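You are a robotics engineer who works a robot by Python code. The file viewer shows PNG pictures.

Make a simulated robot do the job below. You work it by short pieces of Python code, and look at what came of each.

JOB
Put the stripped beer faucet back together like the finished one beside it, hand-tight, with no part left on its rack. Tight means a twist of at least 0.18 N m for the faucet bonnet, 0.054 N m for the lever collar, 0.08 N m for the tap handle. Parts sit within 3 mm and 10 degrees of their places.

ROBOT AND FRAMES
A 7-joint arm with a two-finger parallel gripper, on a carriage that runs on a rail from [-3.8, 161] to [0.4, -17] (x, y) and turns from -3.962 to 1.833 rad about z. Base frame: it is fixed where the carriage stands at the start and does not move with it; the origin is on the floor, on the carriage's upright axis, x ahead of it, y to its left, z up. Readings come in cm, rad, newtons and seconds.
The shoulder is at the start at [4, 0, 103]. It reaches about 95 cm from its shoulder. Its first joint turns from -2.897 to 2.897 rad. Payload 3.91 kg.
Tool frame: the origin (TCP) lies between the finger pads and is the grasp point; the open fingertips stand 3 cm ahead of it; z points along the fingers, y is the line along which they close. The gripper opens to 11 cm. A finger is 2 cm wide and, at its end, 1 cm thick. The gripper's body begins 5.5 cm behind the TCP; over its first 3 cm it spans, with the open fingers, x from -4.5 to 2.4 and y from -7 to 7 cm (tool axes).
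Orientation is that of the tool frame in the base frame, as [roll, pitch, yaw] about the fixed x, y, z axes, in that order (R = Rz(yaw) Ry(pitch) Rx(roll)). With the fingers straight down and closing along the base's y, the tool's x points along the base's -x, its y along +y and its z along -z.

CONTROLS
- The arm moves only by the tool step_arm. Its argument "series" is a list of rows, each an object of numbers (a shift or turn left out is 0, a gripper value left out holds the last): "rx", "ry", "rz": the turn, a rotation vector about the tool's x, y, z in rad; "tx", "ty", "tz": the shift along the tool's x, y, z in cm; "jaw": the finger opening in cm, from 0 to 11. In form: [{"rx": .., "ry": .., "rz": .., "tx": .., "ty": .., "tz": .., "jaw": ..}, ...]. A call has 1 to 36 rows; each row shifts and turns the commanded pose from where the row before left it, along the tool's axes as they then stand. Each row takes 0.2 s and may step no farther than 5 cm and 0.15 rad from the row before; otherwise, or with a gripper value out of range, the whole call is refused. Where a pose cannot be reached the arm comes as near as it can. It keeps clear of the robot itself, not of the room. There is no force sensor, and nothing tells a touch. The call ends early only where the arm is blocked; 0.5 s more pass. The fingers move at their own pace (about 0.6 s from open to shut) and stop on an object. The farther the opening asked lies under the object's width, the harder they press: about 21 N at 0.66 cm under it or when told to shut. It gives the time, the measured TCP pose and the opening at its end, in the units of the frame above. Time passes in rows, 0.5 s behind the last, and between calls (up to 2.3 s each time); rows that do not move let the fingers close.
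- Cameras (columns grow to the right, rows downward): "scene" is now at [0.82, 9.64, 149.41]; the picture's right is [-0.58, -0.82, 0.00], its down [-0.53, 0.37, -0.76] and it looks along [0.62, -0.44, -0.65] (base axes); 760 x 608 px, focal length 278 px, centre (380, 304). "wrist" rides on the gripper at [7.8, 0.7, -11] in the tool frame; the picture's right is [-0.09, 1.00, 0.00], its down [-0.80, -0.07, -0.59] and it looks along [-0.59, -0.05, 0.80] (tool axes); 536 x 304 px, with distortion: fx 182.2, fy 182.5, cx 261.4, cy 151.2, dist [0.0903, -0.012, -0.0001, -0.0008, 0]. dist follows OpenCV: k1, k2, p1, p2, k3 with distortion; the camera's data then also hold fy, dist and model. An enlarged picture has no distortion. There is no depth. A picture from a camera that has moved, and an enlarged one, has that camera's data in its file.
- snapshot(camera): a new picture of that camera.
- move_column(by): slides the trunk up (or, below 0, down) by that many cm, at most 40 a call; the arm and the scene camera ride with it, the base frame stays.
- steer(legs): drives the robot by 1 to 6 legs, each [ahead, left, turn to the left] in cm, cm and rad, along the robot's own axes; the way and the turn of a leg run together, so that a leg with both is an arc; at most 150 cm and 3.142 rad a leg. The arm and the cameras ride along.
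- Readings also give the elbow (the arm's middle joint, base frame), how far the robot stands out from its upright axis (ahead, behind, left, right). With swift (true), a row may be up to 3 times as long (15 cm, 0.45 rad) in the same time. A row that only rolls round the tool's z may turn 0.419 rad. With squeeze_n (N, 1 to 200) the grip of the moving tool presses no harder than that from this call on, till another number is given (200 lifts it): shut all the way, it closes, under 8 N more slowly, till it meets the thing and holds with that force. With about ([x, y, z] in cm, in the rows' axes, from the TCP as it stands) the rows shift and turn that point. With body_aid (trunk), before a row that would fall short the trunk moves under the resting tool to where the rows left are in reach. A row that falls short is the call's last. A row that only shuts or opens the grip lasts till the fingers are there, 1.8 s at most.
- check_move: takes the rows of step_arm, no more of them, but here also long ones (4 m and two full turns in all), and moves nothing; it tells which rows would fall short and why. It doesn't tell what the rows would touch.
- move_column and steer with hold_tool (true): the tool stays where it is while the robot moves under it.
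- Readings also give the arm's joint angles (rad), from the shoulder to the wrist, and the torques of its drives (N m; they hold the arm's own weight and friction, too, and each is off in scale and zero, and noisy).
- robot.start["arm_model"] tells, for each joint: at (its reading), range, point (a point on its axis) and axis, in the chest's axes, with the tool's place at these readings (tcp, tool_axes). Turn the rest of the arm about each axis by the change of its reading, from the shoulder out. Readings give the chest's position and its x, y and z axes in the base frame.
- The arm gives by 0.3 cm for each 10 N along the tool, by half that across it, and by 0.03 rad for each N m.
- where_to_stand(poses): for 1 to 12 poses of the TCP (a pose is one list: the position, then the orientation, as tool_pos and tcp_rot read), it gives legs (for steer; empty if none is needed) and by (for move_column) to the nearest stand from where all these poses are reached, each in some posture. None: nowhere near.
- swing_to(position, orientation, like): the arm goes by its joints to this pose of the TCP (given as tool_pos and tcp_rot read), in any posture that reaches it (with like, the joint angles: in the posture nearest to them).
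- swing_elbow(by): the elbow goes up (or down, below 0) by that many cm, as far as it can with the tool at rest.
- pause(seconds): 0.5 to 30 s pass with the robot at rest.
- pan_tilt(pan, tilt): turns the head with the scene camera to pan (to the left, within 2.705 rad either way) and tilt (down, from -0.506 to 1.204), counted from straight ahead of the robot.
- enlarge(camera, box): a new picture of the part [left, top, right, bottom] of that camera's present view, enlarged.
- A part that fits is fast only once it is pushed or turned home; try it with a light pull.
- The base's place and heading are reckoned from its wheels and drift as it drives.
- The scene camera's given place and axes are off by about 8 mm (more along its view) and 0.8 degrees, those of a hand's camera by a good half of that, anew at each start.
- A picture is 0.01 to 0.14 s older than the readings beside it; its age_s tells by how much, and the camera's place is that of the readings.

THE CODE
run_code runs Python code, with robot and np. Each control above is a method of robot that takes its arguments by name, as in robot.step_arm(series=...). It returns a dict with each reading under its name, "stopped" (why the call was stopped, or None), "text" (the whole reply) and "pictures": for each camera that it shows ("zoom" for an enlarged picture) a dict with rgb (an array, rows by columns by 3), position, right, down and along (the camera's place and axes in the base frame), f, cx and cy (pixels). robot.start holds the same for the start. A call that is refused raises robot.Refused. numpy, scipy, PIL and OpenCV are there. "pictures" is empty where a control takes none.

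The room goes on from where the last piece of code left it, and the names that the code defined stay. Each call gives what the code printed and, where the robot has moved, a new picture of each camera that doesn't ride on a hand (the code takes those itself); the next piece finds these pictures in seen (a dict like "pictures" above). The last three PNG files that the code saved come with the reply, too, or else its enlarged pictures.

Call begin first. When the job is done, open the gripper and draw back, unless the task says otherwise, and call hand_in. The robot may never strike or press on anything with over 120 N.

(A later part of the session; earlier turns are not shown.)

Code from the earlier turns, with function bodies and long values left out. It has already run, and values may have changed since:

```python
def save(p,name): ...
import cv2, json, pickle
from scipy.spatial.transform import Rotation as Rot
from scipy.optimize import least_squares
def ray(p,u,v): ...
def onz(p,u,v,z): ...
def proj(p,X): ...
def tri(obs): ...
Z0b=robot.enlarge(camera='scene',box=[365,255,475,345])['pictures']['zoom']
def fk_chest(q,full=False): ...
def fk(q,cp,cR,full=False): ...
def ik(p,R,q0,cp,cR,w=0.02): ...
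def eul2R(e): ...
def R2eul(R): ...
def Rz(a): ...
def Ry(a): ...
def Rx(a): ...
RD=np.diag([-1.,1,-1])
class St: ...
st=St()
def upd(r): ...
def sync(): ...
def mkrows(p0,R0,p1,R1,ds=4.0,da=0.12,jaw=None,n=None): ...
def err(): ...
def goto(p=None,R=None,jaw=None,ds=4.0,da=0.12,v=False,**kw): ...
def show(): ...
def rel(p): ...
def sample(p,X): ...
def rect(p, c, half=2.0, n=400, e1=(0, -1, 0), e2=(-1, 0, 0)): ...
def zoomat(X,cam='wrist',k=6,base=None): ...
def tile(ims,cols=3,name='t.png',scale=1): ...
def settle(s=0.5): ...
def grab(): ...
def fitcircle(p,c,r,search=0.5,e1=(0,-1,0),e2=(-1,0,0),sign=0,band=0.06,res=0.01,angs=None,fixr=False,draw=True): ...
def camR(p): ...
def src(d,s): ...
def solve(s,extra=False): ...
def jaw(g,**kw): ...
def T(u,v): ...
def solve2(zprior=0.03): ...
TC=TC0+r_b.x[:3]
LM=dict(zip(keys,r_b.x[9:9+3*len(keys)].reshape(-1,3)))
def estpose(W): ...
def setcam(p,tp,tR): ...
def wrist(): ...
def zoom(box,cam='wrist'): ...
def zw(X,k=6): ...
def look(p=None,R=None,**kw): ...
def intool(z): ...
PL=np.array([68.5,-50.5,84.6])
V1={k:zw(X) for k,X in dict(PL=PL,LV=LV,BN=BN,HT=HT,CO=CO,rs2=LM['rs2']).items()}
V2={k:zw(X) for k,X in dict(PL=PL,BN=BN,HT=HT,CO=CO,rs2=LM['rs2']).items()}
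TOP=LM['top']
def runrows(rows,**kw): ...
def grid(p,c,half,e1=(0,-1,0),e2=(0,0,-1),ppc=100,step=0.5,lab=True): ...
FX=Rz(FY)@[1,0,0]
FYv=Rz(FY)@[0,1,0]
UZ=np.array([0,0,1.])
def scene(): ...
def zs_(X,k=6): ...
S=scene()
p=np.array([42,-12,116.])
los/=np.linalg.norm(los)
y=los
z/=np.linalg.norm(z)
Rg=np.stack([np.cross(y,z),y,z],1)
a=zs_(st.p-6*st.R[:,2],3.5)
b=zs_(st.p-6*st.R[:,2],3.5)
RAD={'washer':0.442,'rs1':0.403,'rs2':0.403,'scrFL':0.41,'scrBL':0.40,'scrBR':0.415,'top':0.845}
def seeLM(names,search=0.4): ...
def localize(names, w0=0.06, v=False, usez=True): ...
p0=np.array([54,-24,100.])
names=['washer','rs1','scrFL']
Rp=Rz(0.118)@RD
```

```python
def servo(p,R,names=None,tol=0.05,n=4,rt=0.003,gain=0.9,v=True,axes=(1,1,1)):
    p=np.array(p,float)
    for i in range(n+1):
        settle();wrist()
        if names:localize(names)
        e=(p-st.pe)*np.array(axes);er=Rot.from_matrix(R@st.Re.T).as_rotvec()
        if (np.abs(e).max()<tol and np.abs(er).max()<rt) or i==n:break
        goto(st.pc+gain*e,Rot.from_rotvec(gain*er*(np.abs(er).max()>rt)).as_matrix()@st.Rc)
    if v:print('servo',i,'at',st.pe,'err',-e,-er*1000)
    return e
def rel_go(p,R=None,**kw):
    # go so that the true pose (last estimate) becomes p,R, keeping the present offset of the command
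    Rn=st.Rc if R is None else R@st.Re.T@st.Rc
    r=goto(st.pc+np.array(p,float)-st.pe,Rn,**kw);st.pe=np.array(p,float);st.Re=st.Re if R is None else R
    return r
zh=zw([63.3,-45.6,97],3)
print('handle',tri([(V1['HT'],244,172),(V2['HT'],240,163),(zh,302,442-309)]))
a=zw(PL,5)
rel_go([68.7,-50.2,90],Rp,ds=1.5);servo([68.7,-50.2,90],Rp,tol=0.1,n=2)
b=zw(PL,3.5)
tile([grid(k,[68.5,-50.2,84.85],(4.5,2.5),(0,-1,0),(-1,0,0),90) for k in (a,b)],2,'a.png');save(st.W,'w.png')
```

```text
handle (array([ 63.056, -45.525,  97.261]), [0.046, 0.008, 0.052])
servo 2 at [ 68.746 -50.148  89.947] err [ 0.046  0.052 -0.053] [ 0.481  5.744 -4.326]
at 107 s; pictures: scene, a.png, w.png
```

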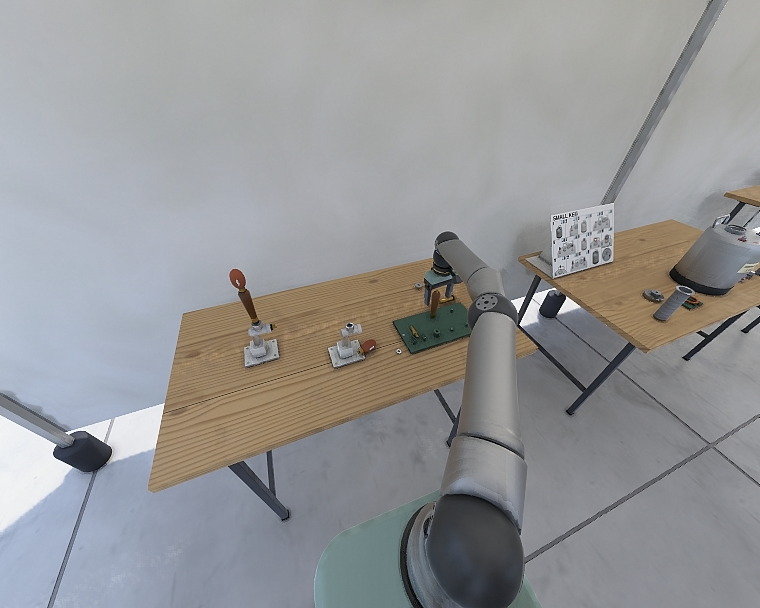

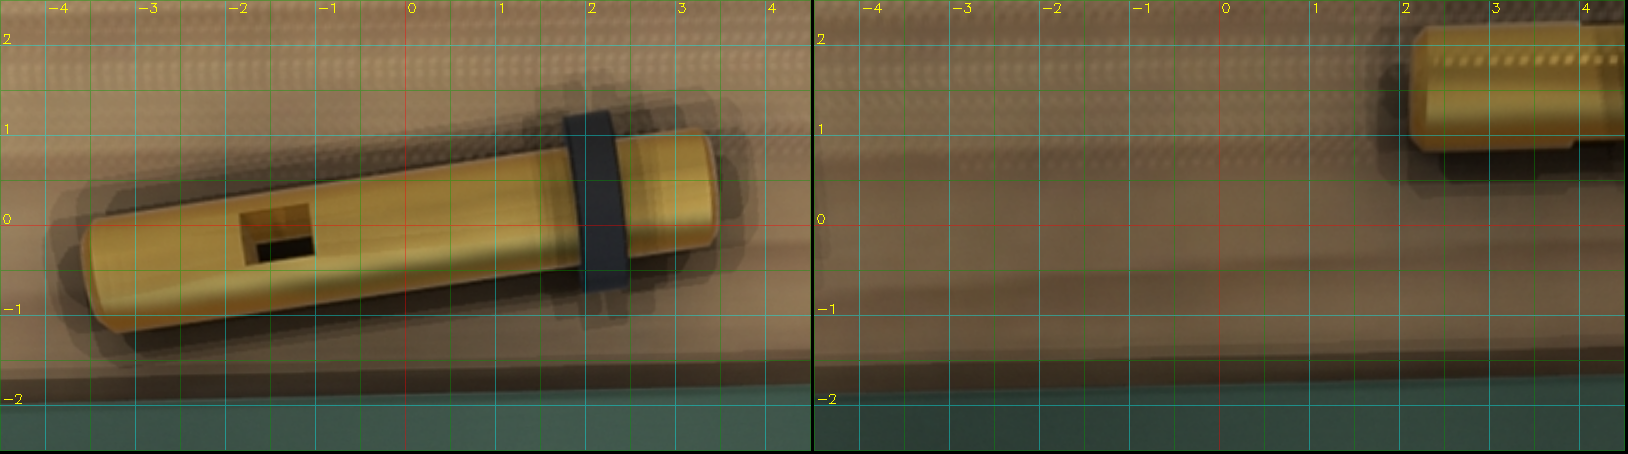

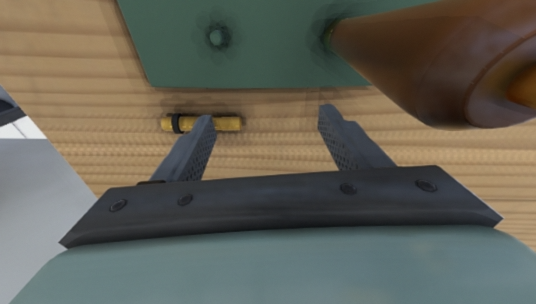

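```python
show();print(st.r['text'])
w0=st.W
look(st.pc+[0,0,5]);show()
a=zw([70,-55.8,84.85],4.5)
scene();b=zs_([65,-50,88],5);c=zs_([56,-22,88],5)
tile([grid(a,[70,-55.8,84.85],(4.5,2.5),(0,-1,0),(-1,0,0),90),st.W],2,'a.png');tile([b,c],2,'b.png')
```

```text
p [ 68.71 -50.18  89.96] e [-0.022 -0.036  0.23 ] [-0.008 -0.002 -0.003] gap 8.17 q [ 0.754  1.41   1.119  0.642 -1.11   1.447 -0.298] tau [ -0.07 -29.21   5.15  -3.3   -0.04   0.06  -0.07]
t: 106.6
tool_pos: [68.71, -50.18, 89.96]
tcp_rot: [-3.141, -0.005, -3.028]
finger_gap: 8.17
joint angles: [0.754, 1.41, 1.119, 0.642, -1.11, 1.447, -0.298]
joint torques: [-0.07, -29.21, 5.15, -3.3, -0.04, 0.06, -0.07]
elbow: [34.43, -40.32, 113.3]
trunk travel left (down, up): [-53.4, 5.6]
robot x, y, heading: [0.61, -16.72, -0.004]
stands out: [73.2, 20.9, 199.0, 39.0]
chest position: [0.52, -16.67, 109.0]
chest axes: [[1.0, -0.005, 0.0], [0.005, 1.0, 0.0], [0.0, 0.0, 1.0]]
head pan, tilt: [-0.351, 0.75]
p [ 68.75 -50.18  94.96] e [ 0.018 -0.036  0.23 ] [-0.008 -0.002 -0.003] gap 8.17 q [ 0.731  1.351  1.117  0.59  -1.073  1.518 -0.326] tau [  0.12 -28.71   4.79  -3.38  -0.05   0.02  -0.01]
at 108 s; pictures: scene, a.png, b.png
```

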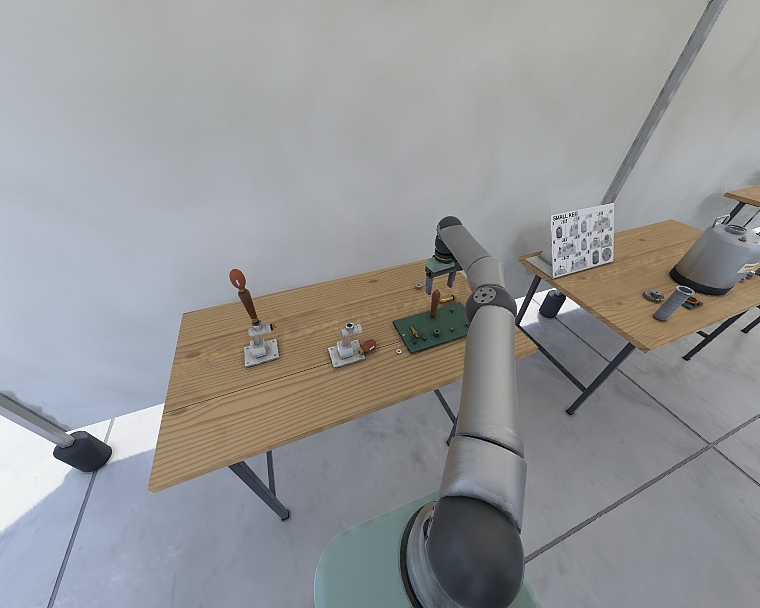

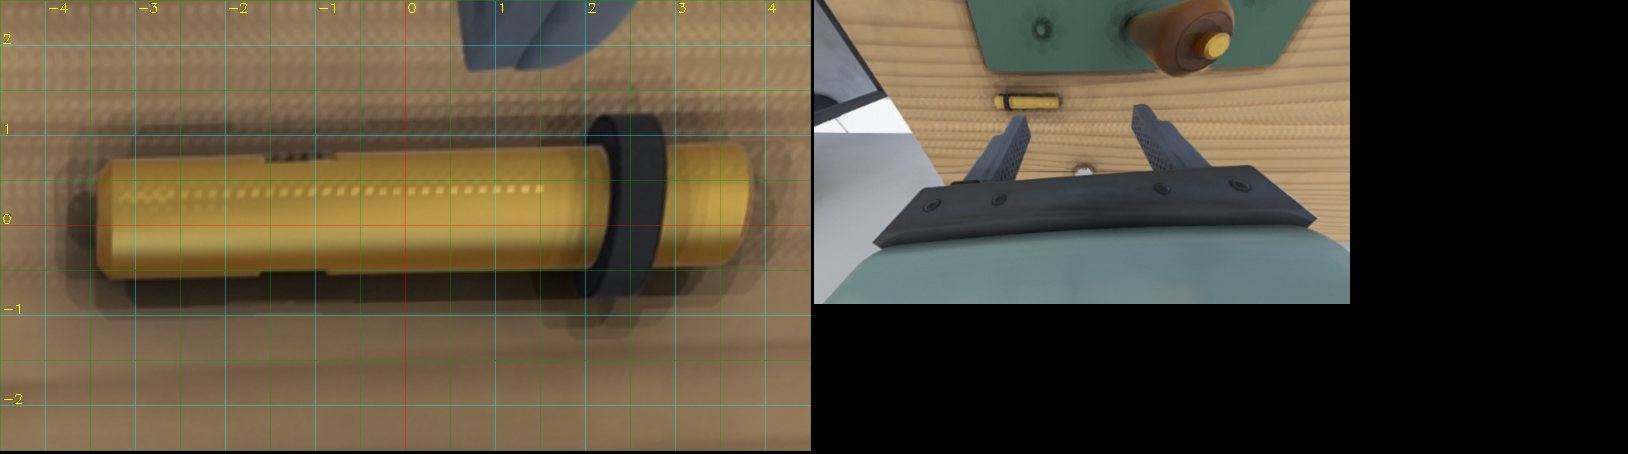

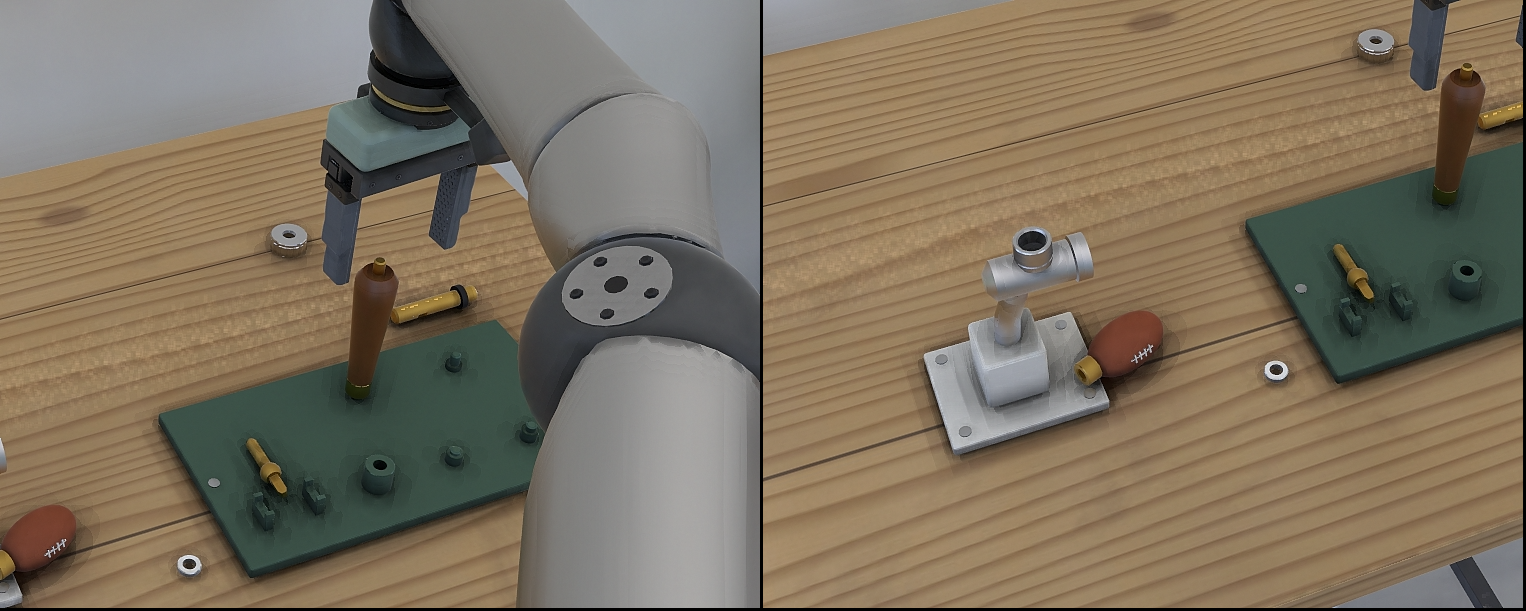

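```python
ZT=84.03
def tcp_for(X,R,off):
    return np.array(X,float)-R@np.array(off,float)
th=np.radians(20);Rp=Ry(-th)@RD
PLc=np.array([70.16,-55.9,84.75]);offP=[0.3,0,2.7]
pg=tcp_for(PLc,Rp,offP);print(pg)
goto(st.pc+[-2,-3,2.5],Ry(-0.15)@RD,jaw=8.4)
rel=pg-4*Rp[:,2]
goto(pg-8*Rp[:,2],Rp);look();rel_go(rel,Rp,ds=1.5);servo(rel,Rp,tol=0.1,n=1,rt=0.008)
b=zw(PLc,4)
tile([grid(b,[70.16,-55.9,84.85],(4.5,2.5),(0,-1,0),(-1,0,0),90),st.W],2,'a.png')
```

```text
[ 69.518 -55.9    87.39 ]
servo 1 at [ 68.224 -55.941  91.132] err [ 0.074 -0.041 -0.016] [ 0.467 -1.361 -0.194]
at 113 s; pictures: scene, a.png
```

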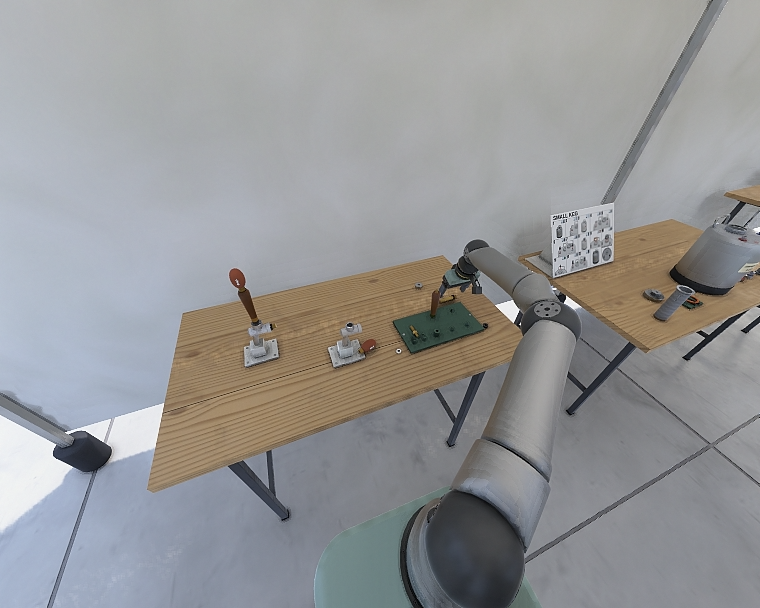

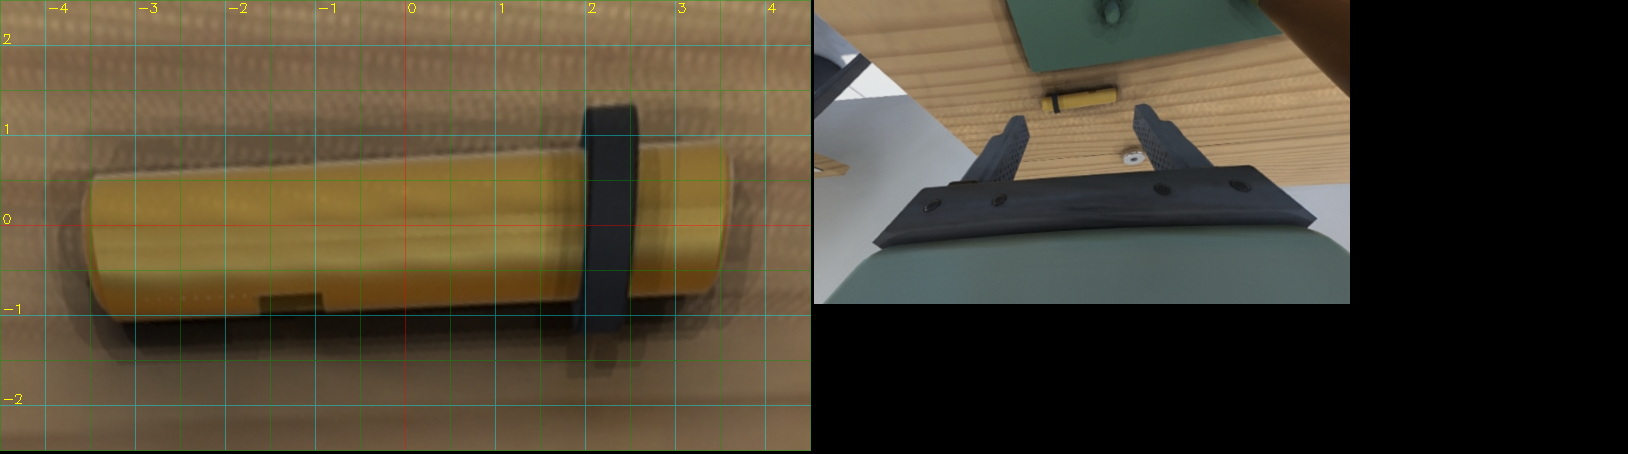

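```python
PLc=np.array([70.1,-55.92,84.75]);pg=tcp_for(PLc,Rp,offP)
rel_go(pg-0.6*Rp[:,2],Rp,ds=0.8);look();print(st.pe-pg)
rel_go(pg,Rp,ds=0.3);look();print(st.pe-pg)
a=zw(PLc,2.8)
tile([a],1,'a.png',2);show()
```

```text
[-0.19   0.023  0.535]
[ 0.05  -0.01  -0.002]
p [ 69.49 -55.91  87.36] e [-0.026 -0.114  0.167] [ 0.002 -0.007 -0.003] gap 8.36 q [ 0.984  1.422  1.164  0.89  -1.124  1.012 -0.195] tau [ -0.11 -27.97   7.27  -2.77   0.07  -0.3   -0.05]
at 116 s; pictures: scene, a.png
```

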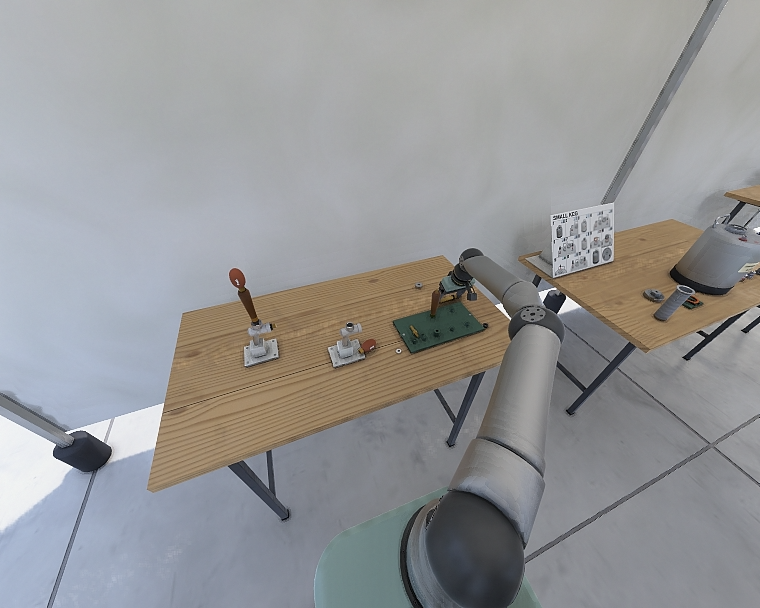

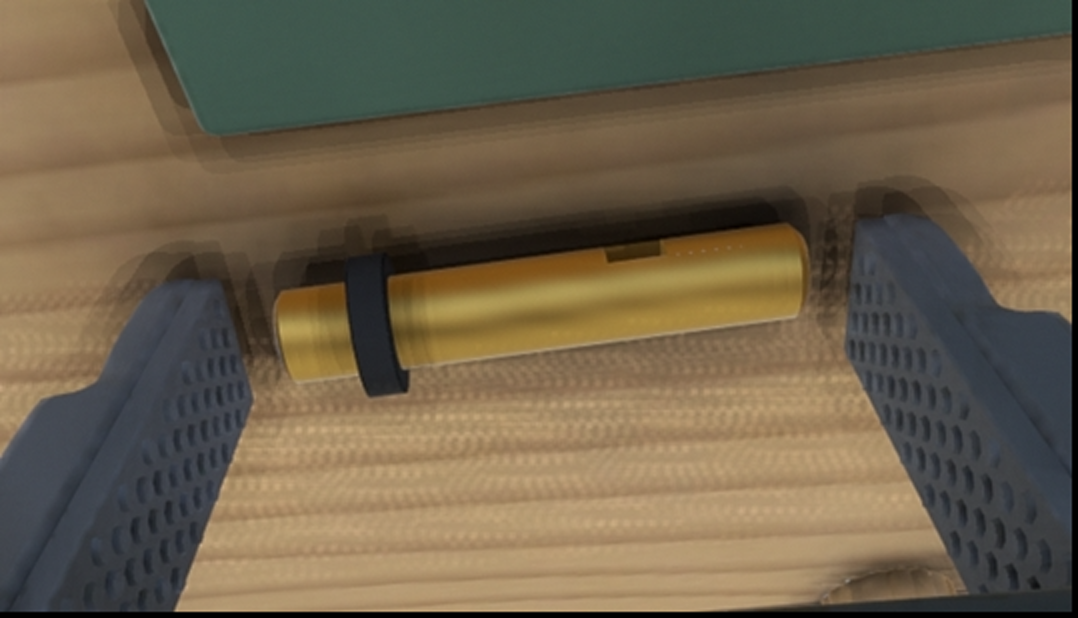

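```python
print(jaw(0,squeeze_n=10));look();a=zw(PLc,2.8)
goto(st.pc+[0,0,2],ds=0.5);look();b=zw(PLc+[0,0,2],2.8);show()
tile([a,b],1,'a.png',1.6)
```

```text
6.97
p [ 69.45 -55.8   89.55] e [-0.066 -0.004  0.357] [-0.004 -0.003 -0.004] gap 6.96 q [ 0.986  1.388  1.162  0.902 -1.108  1.031 -0.187] tau [  0.21 -28.34   7.23  -3.17  -0.01  -0.34  -0.05]
at 119 s; pictures: scene, a.png
```

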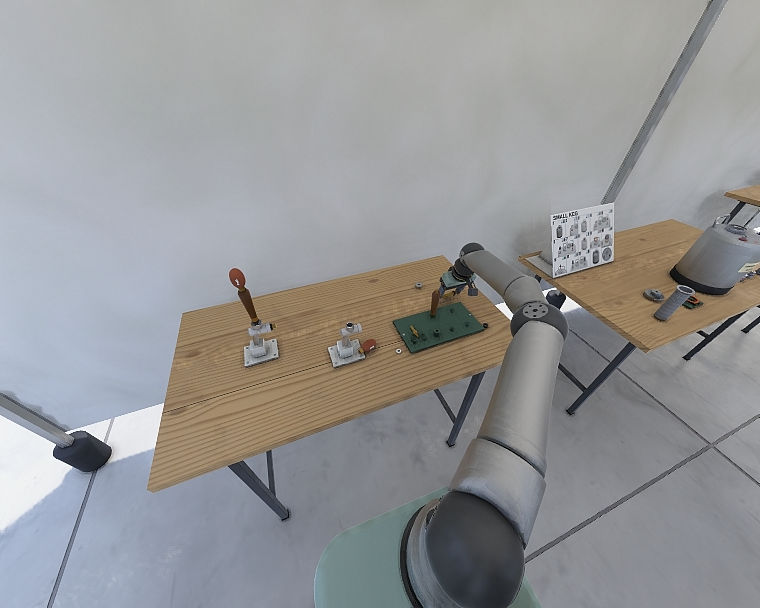

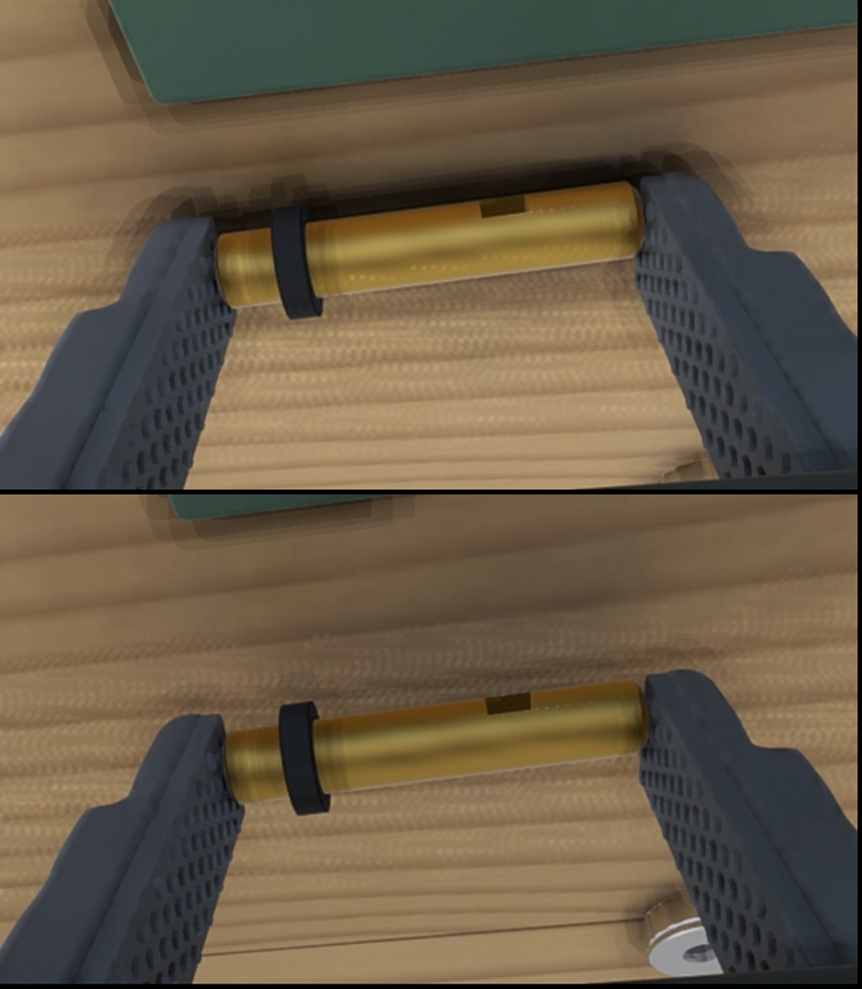

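```python
goto([67,-57.5,95],ds=2)
goto([48,-57.5,96],ds=3)
Rq=Ry(-np.radians(40))@RD
offH=np.array([0.3,0,2.6]);PL2=np.array([47,-40,84.9]);pq=tcp_for(PL2,Rq,offH)
print(robot.check_move(series=mkrows(st.pc,st.Rc,pq+[0,0,2],Rq))['text'])
goto(pq+[0,0,5],Rq,ds=3);look();rel_go(pq+[0,0,1],Rq,ds=1);servo(pq+[0,0,1],Rq,tol=0.1,n=1,rt=0.01);show()
tile([zw(PL2,2.8),st.W],2,'a.png',1.5)
```

```text
every row is in reach
servo 0 at [ 45.602 -39.993  88.06 ] err [ 0.043  0.007 -0.024] [-4.19  -5.738  0.938]
p [ 45.55 -40.1   88.  ] e [-0.098 -0.319  0.222] [-0.005 -0.004 -0.001] gap 6.96 q [ 1.691  1.21   1.203  2.314 -2.236  0.546  1.052] tau [  0.08 -16.76   8.87  -0.91  -0.36  -0.32  -0.04]
at 127 s; pictures: scene, a.png
```

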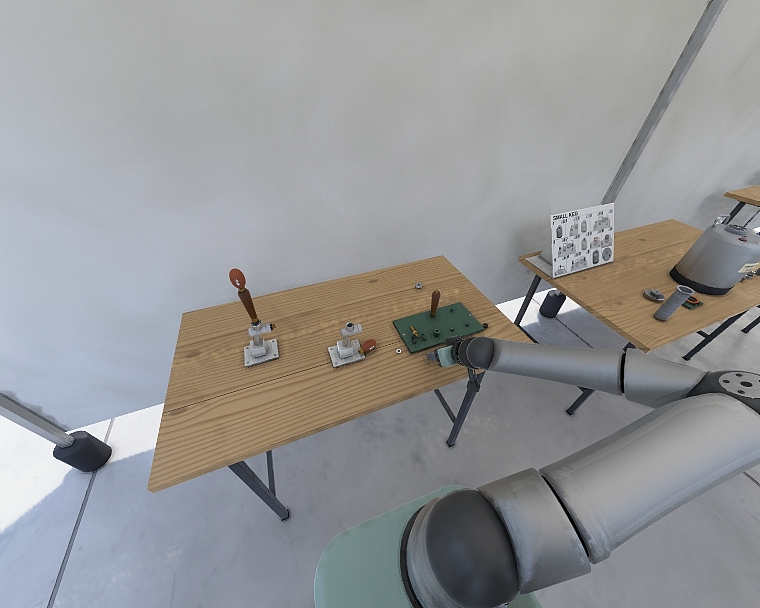

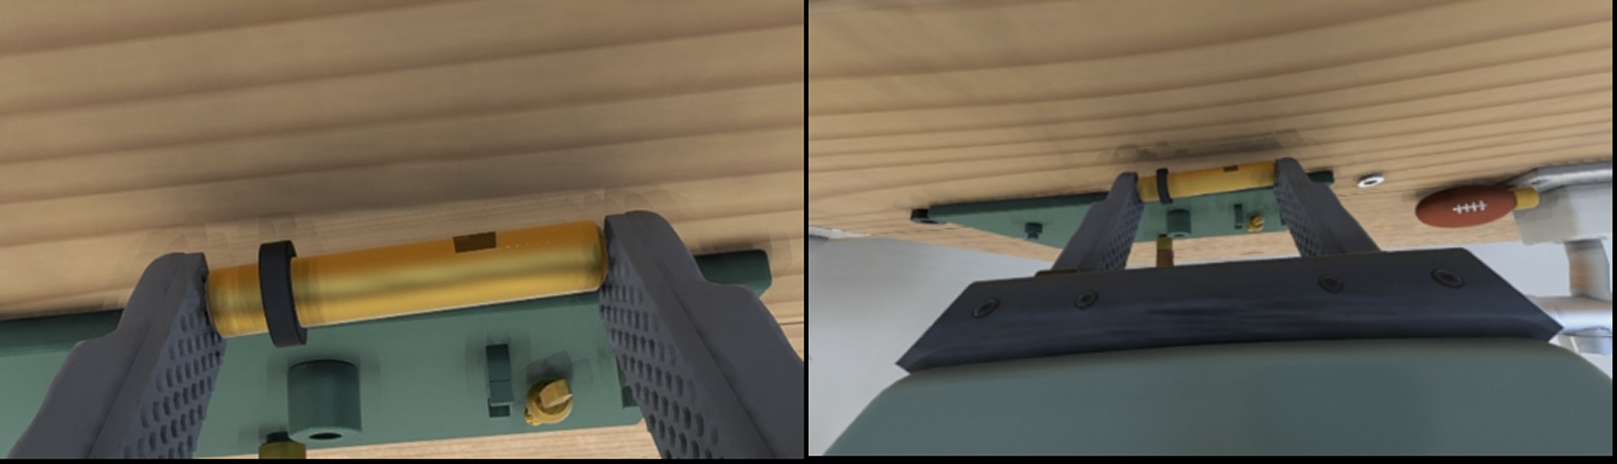

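```python
LVend=zw([56.5,-36.2,85.8]);FBside=zw([56,-20.5,85.7],4)
rel_go(pq+[0,0,0.2],Rq,ds=0.4);look();print(st.pe-pq)
rel_go(pq,Rq,ds=0.2);look();print(st.pe-pq);a=zw(PL2,2.8)
print(jaw(7.3,squeeze_n=5));look();b=zw(PL2,2.8)
print(jaw(8.4));goto(st.pc-3*st.Rc[:,2],ds=1);look();c=zw(PL2,2.8)
tile([a,b,c,LVend],2,'a.png',1.5)
```

```text
[-0.05   0.044  0.228]
[0.03  0.162 0.035]
7.42
8.44
at 132 s; pictures: scene, a.png
```

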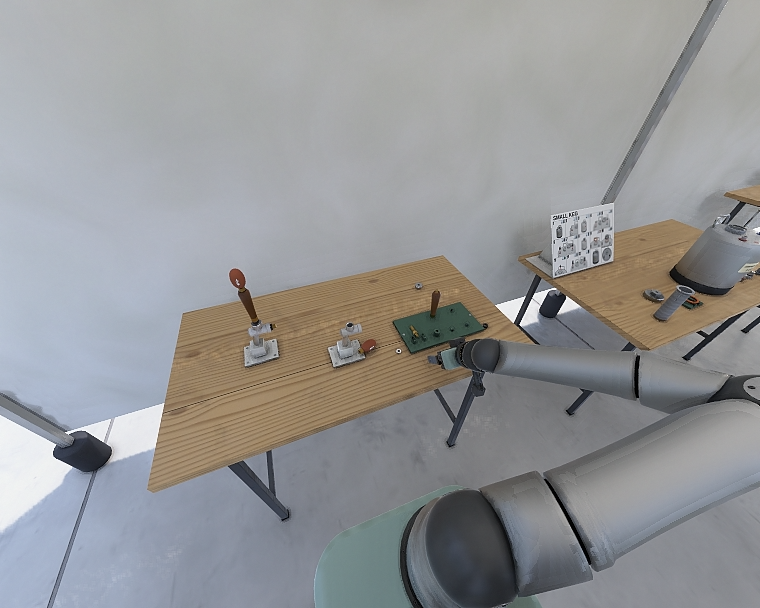

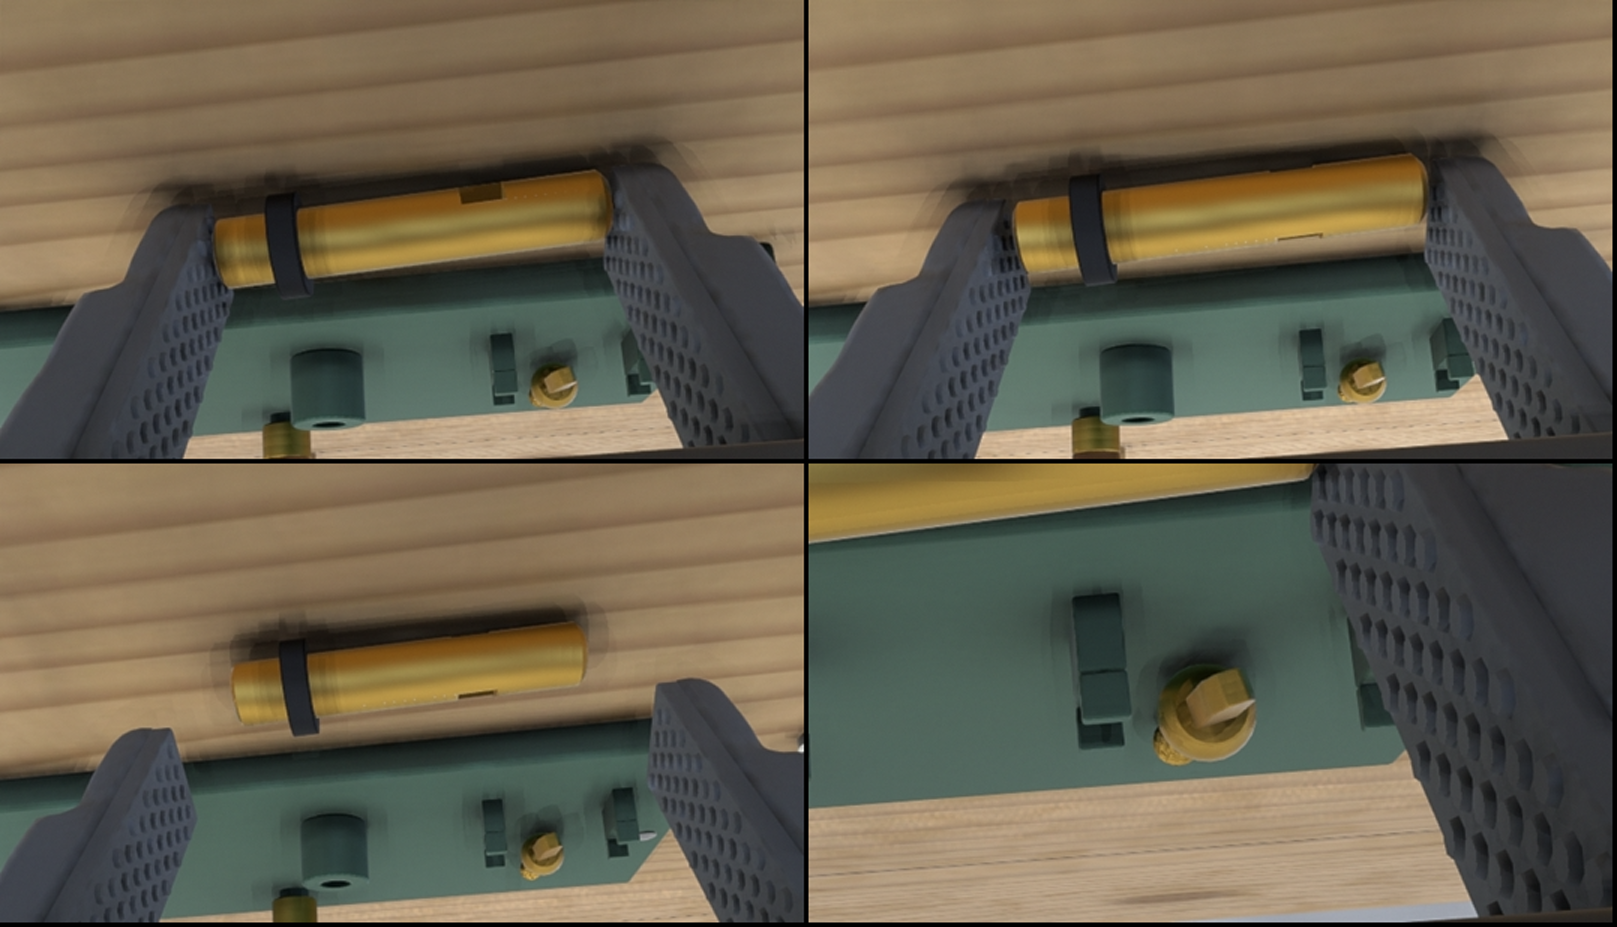

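```python
goto(st.pc+[1,0,6],Ry(-0.3)@RD,jaw=5)
Rs=Rz(-np.pi/2)@RD
goto([47,-41,96],Rz(-0.3)@RD)
look([46.7,-42,92],Rs);show()
a=zw(PL2,3.5);PV=[a]
tile([grid(a,[46.7,-40,z],(4.5,2.0),(0,-1,0),(-1,0,0),120) for z in (84.85,85.3)],1,'a.png');print(a['position']);print(st.r['elbow'])
```

```text
p [ 46.51 -42.11  92.15] e [-0.19 -0.11  0.15] [-0.005 -0.008 -0.003] gap 5.07 q [ 1.182  0.768  0.857  1.901 -0.785  0.84   1.663] tau [  0.06 -18.21   5.21  -4.45  -0.02   0.05  -0.03]
[ 46.843 -35.269 102.402]
[17.65, -41.86, 134.86]
at 138 s; pictures: scene, a.png
```

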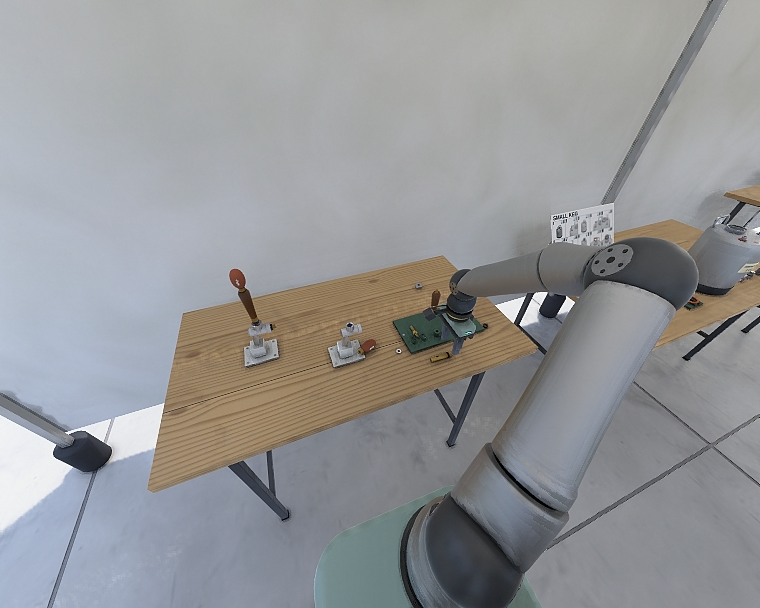

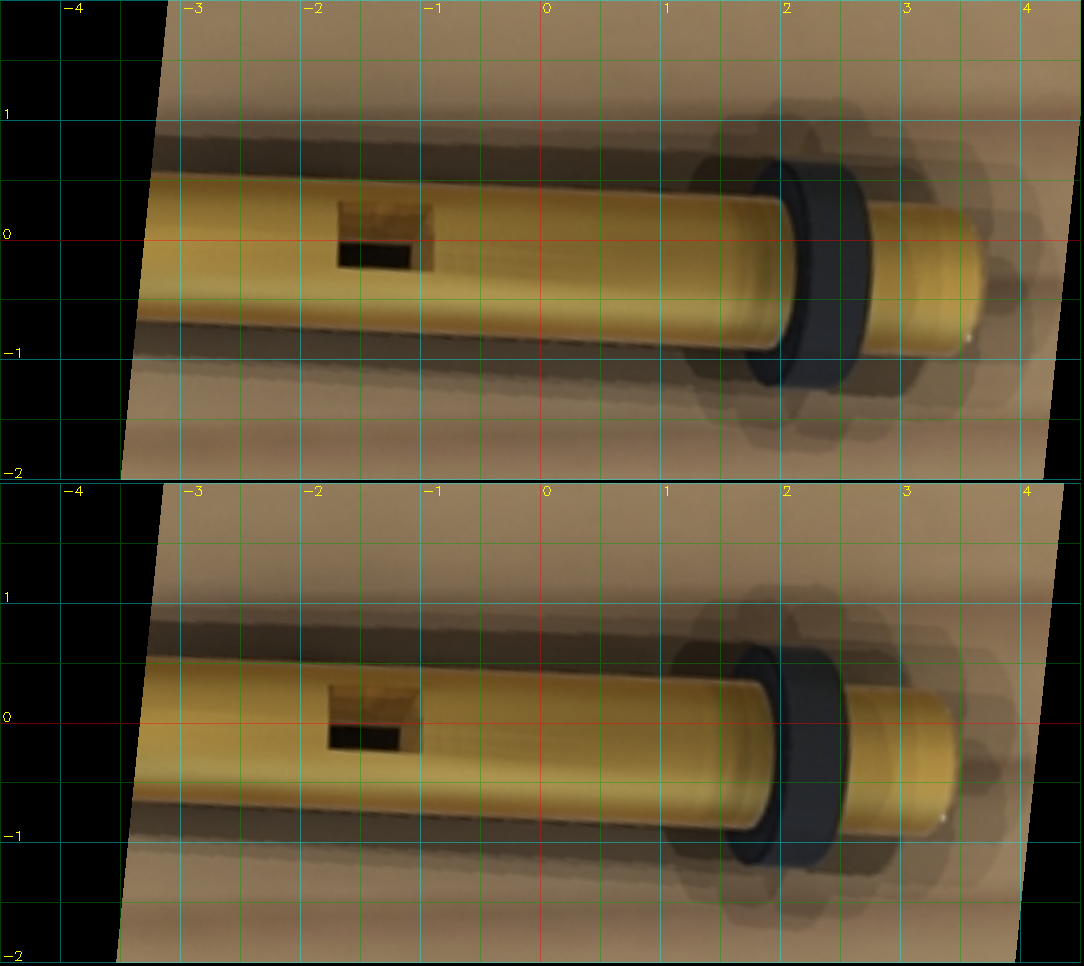

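```python
goto([48,-38,102],Rs,jaw=11)
goto([54,-30,104],RD)
BORE=TOP-3.4*FYv-2.37*UZ
BV=[];ims=[]
for p,yaw,tl in [([57,-26,101],1.2,0.55),([58.4,-25,97.5],1.57,0.8)]:
    look(p,Rz(yaw)@Ry(-tl)@RD);show();localize(['scrBR','top'] if len(BV)==0 else ['scrBR'],v=True)
    z=zw(BORE);BV.append(z)
    for r0 in (0.7,1.42):
        C,r,inl,im=fitcircle(z,BORE,r0,0.3,e1=FX,e2=-UZ,band=0.1);print(C,r,inl);ims.append(cv2.resize(im,(400,400)))
tile(ims,4,'a.png');tile(BV+[st.W],2,'b.png',1.5)
```

```text
p [ 56.83 -26.07 101.1 ] e [-0.17 -0.07  0.1 ] [-0.002 -0.006 -0.002] gap 11.0 q [ 1.241  1.332  1.606  1.758 -0.965  1.141 -0.766] tau [  0.11 -19.93  10.31  -1.57   0.35  -0.34   0.04]
loc [ 0.051  0.053 -0.14 ] [-0.136 -0.419  0.019] [('scrBR', np.float64(0.68)), ('top', np.float64(0.78))] [-0.   1.1 -0.1 -1.4]
[ 58.36  -18.02   94.063] 0.6612140845280685 0.9833333333333333
[ 58.36  -18.02   94.063] 1.3867605047129132 1.0
p [ 58.46 -25.22  97.66] e [ 0.06 -0.22  0.16] [-0.001 -0.001 -0.003] gap 11.0 q [ 1.138  1.604  1.658  1.529 -0.862  1.358 -1.232] tau [  0.28 -22.52  10.28   0.95   0.69  -0.27  -0.03]
loc [ 0.021 -0.014 -0.015] [-0.118 -0.059 -0.107] [('scrBR', np.float64(0.65))] [-0.1 -0.1]
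[ 58.437 -18.018  94.052] 0.667136224939822 0.9
[ 58.436 -18.018  94.051] 1.3950862590525988 0.9916666666666667
at 148 s; pictures: scene, a.png, b.png
```

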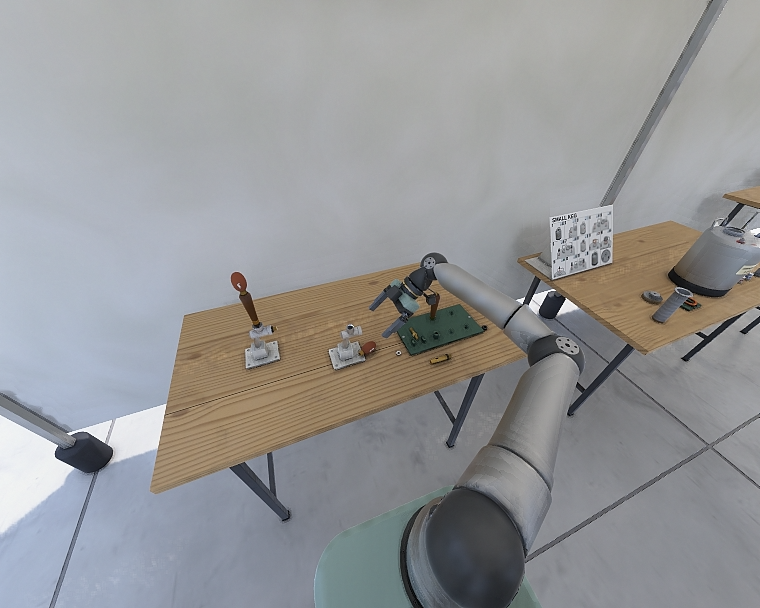

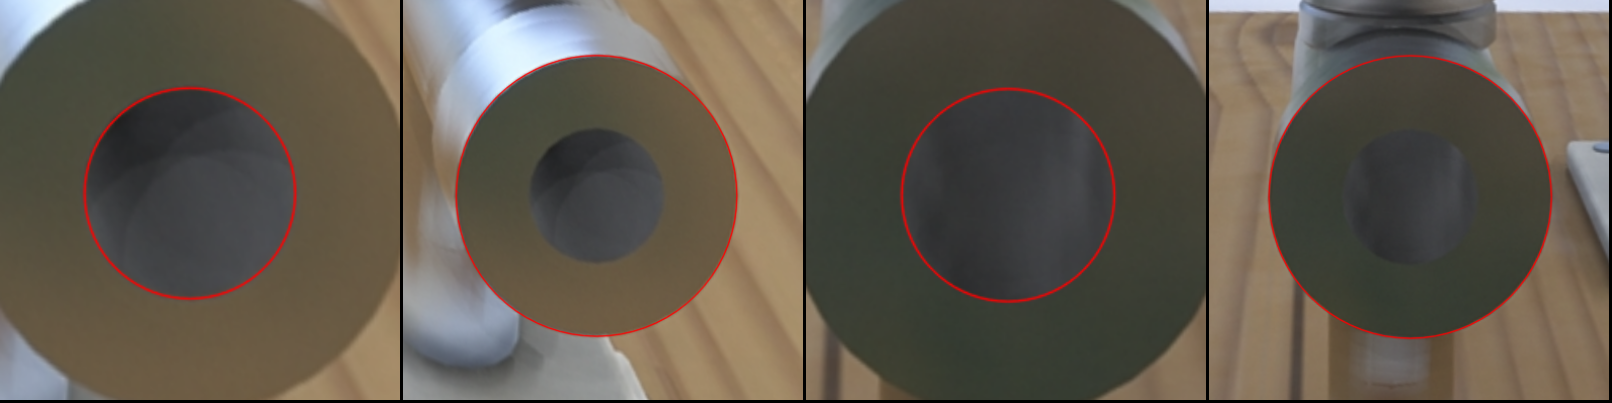

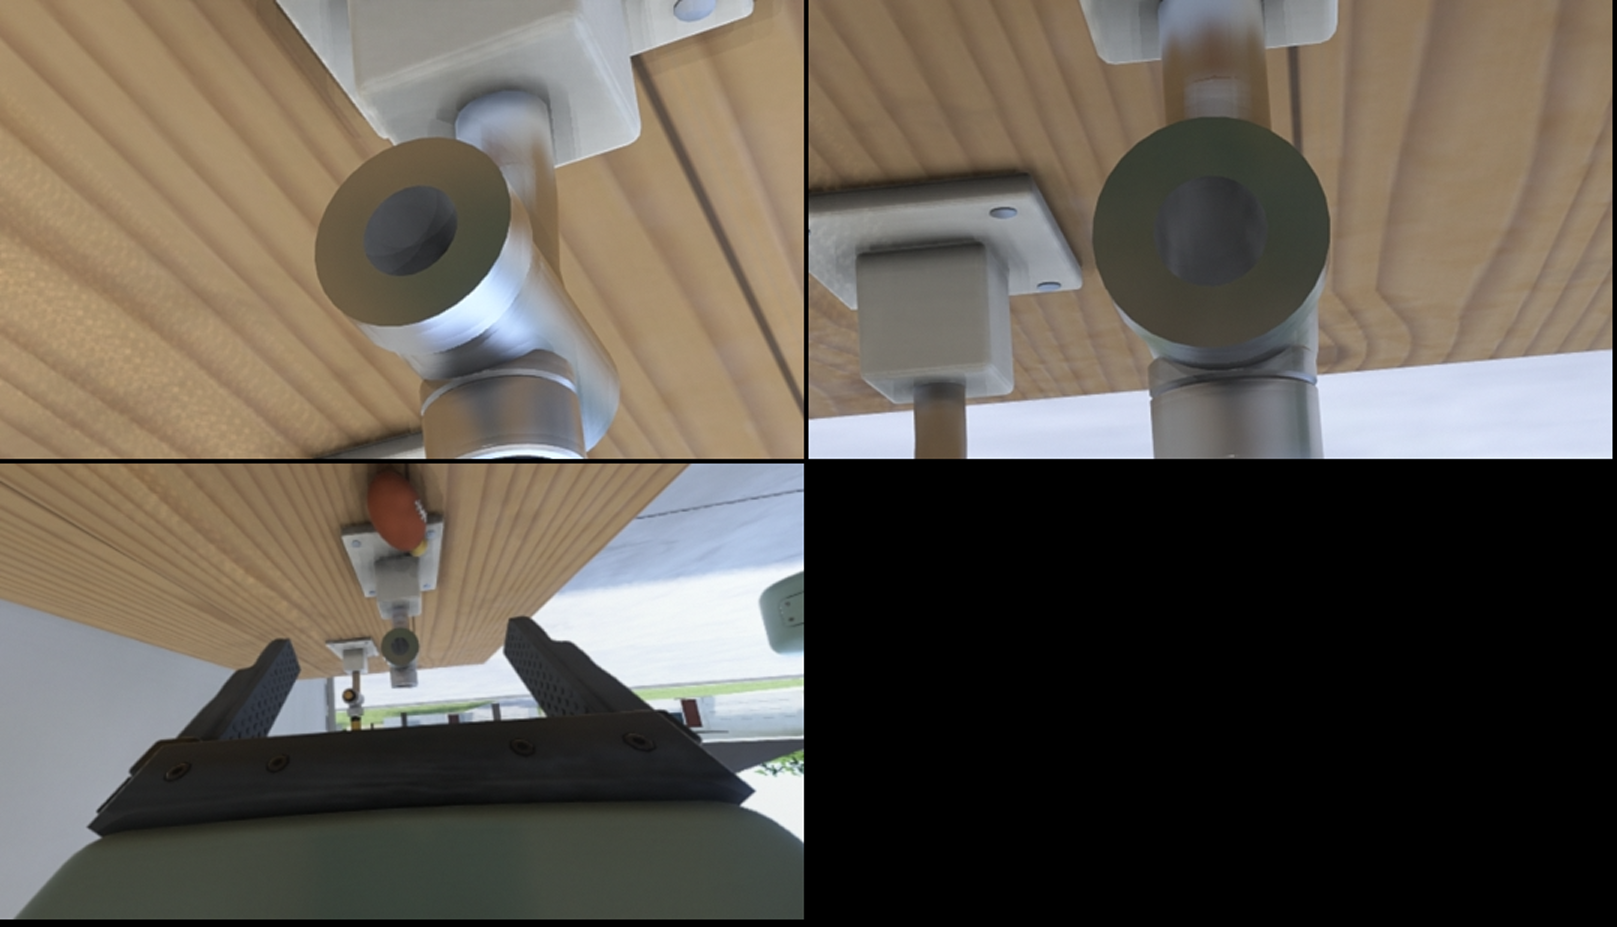

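```python
BORE=np.array([58.42,-18.02,94.05])
goto([55,-26,105],Rz(1.0)@Ry(-0.2)@RD)
r=upd(robot.swing_elbow(by=12));print(r['elbow'],r['trunk travel left (down, up)'],err())
goto([48,-34,102],Rz(-0.3)@RD,jaw=3)
Rg=Rz(-0.046)@Rx(-0.06)@Rs
Xg=np.array([46.47,-40.65,84.9]);pg=tcp_for(Xg,Rg,[0,0,2.4])
goto(pg+[0,0,5],Rg);look();rel_go(pg+[0,0,2.5],Rg,ds=1);servo(pg+[0,0,2.5],Rg,tol=0.08,n=2,rt=0.006);show()
a=zw([46.5,-39,84.85],3)
tile([grid(a,[46.5,-40,84.85],(4.5,2.0),(0,-1,0),(-1,0,0),120)],1,'a.png')
```

```text
[19.68, -35.43, 138.83] [-53.6, 5.4] (array([-0.01, -0.23,  0.2 ]), array([-0.001, -0.006, -0.004]))
servo 2 at [ 46.512 -40.504  89.706] err [ 0.035  0.002 -0.089] [-1.251 -1.4    0.722]
p [ 46.51 -40.43  89.7 ] e [-0.148 -0.168  0.011] [-0.002 -0.002 -0.006] gap 2.99 q [ 0.618  0.614  0.164  1.951 -0.278  0.572  1.36 ] tau [  0.2  -19.35   0.73  -4.56  -0.04   0.    -0.05]
at 160 s; pictures: scene, a.png
```

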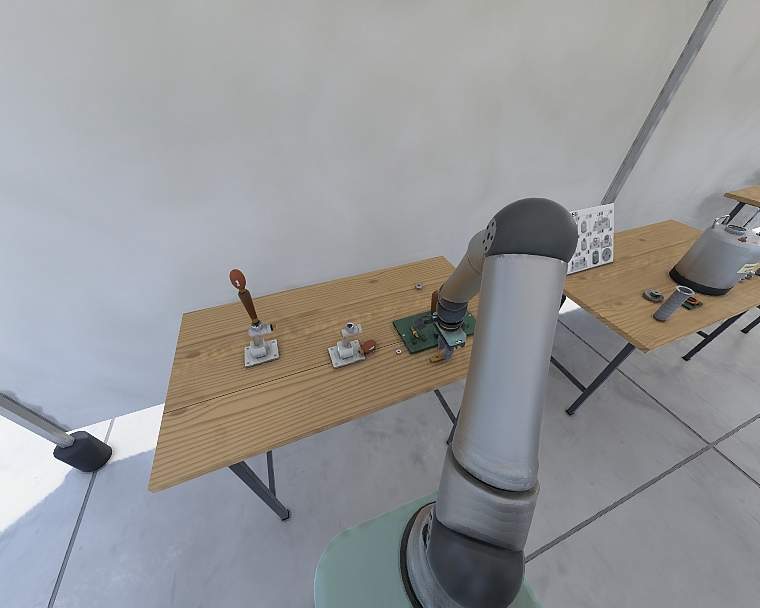

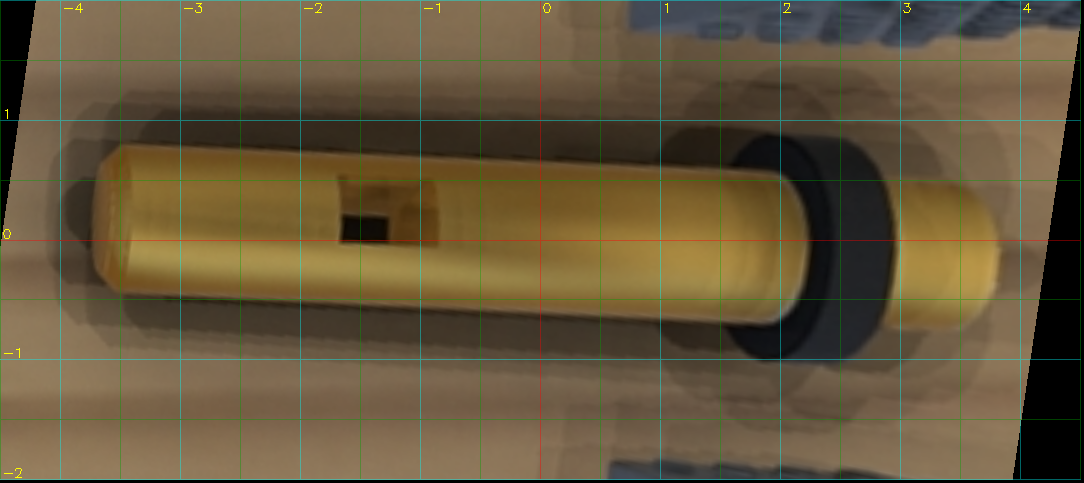

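```python
Xg=np.array([46.50,-40.52,84.9]);pg=tcp_for(Xg,Rg,[0,0,2.4])
rel_go(pg+[0,0,0.3],Rg,ds=0.7,jaw=2.4);look();rel_go(pg,Rg,ds=0.3);servo(pg,Rg,tol=0.06,n=2,rt=0.008)
def ztool(X,k=4):return zw(st.pe+st.Re@np.array(X,float),k)
a=ztool([2,0,2.4],3)
print(jaw(0,squeeze_n=20));look();b=ztool([2,0,2.4],3)
goto(st.pc+[0,0,3],ds=0.6);look();c=ztool([2,0,2.4],3);show()
tile([a,b,c],2,'a.png',1.5)
```

```text
servo 0 at [ 46.48  -40.411  87.317] err [-0.026 -0.035  0.022] [-1.241 -1.668  2.215]
1.12
p [ 46.55 -40.39  90.32] e [-0.029 -0.065  0.135] [-0.004 -0.005 -0.001] gap 1.12 q [ 0.634  0.604  0.187  1.95  -0.293  0.588  1.374] tau [ -0.05 -19.33   1.15  -4.89  -0.06   0.06   0.02]
at 166 s; pictures: scene, a.png
```

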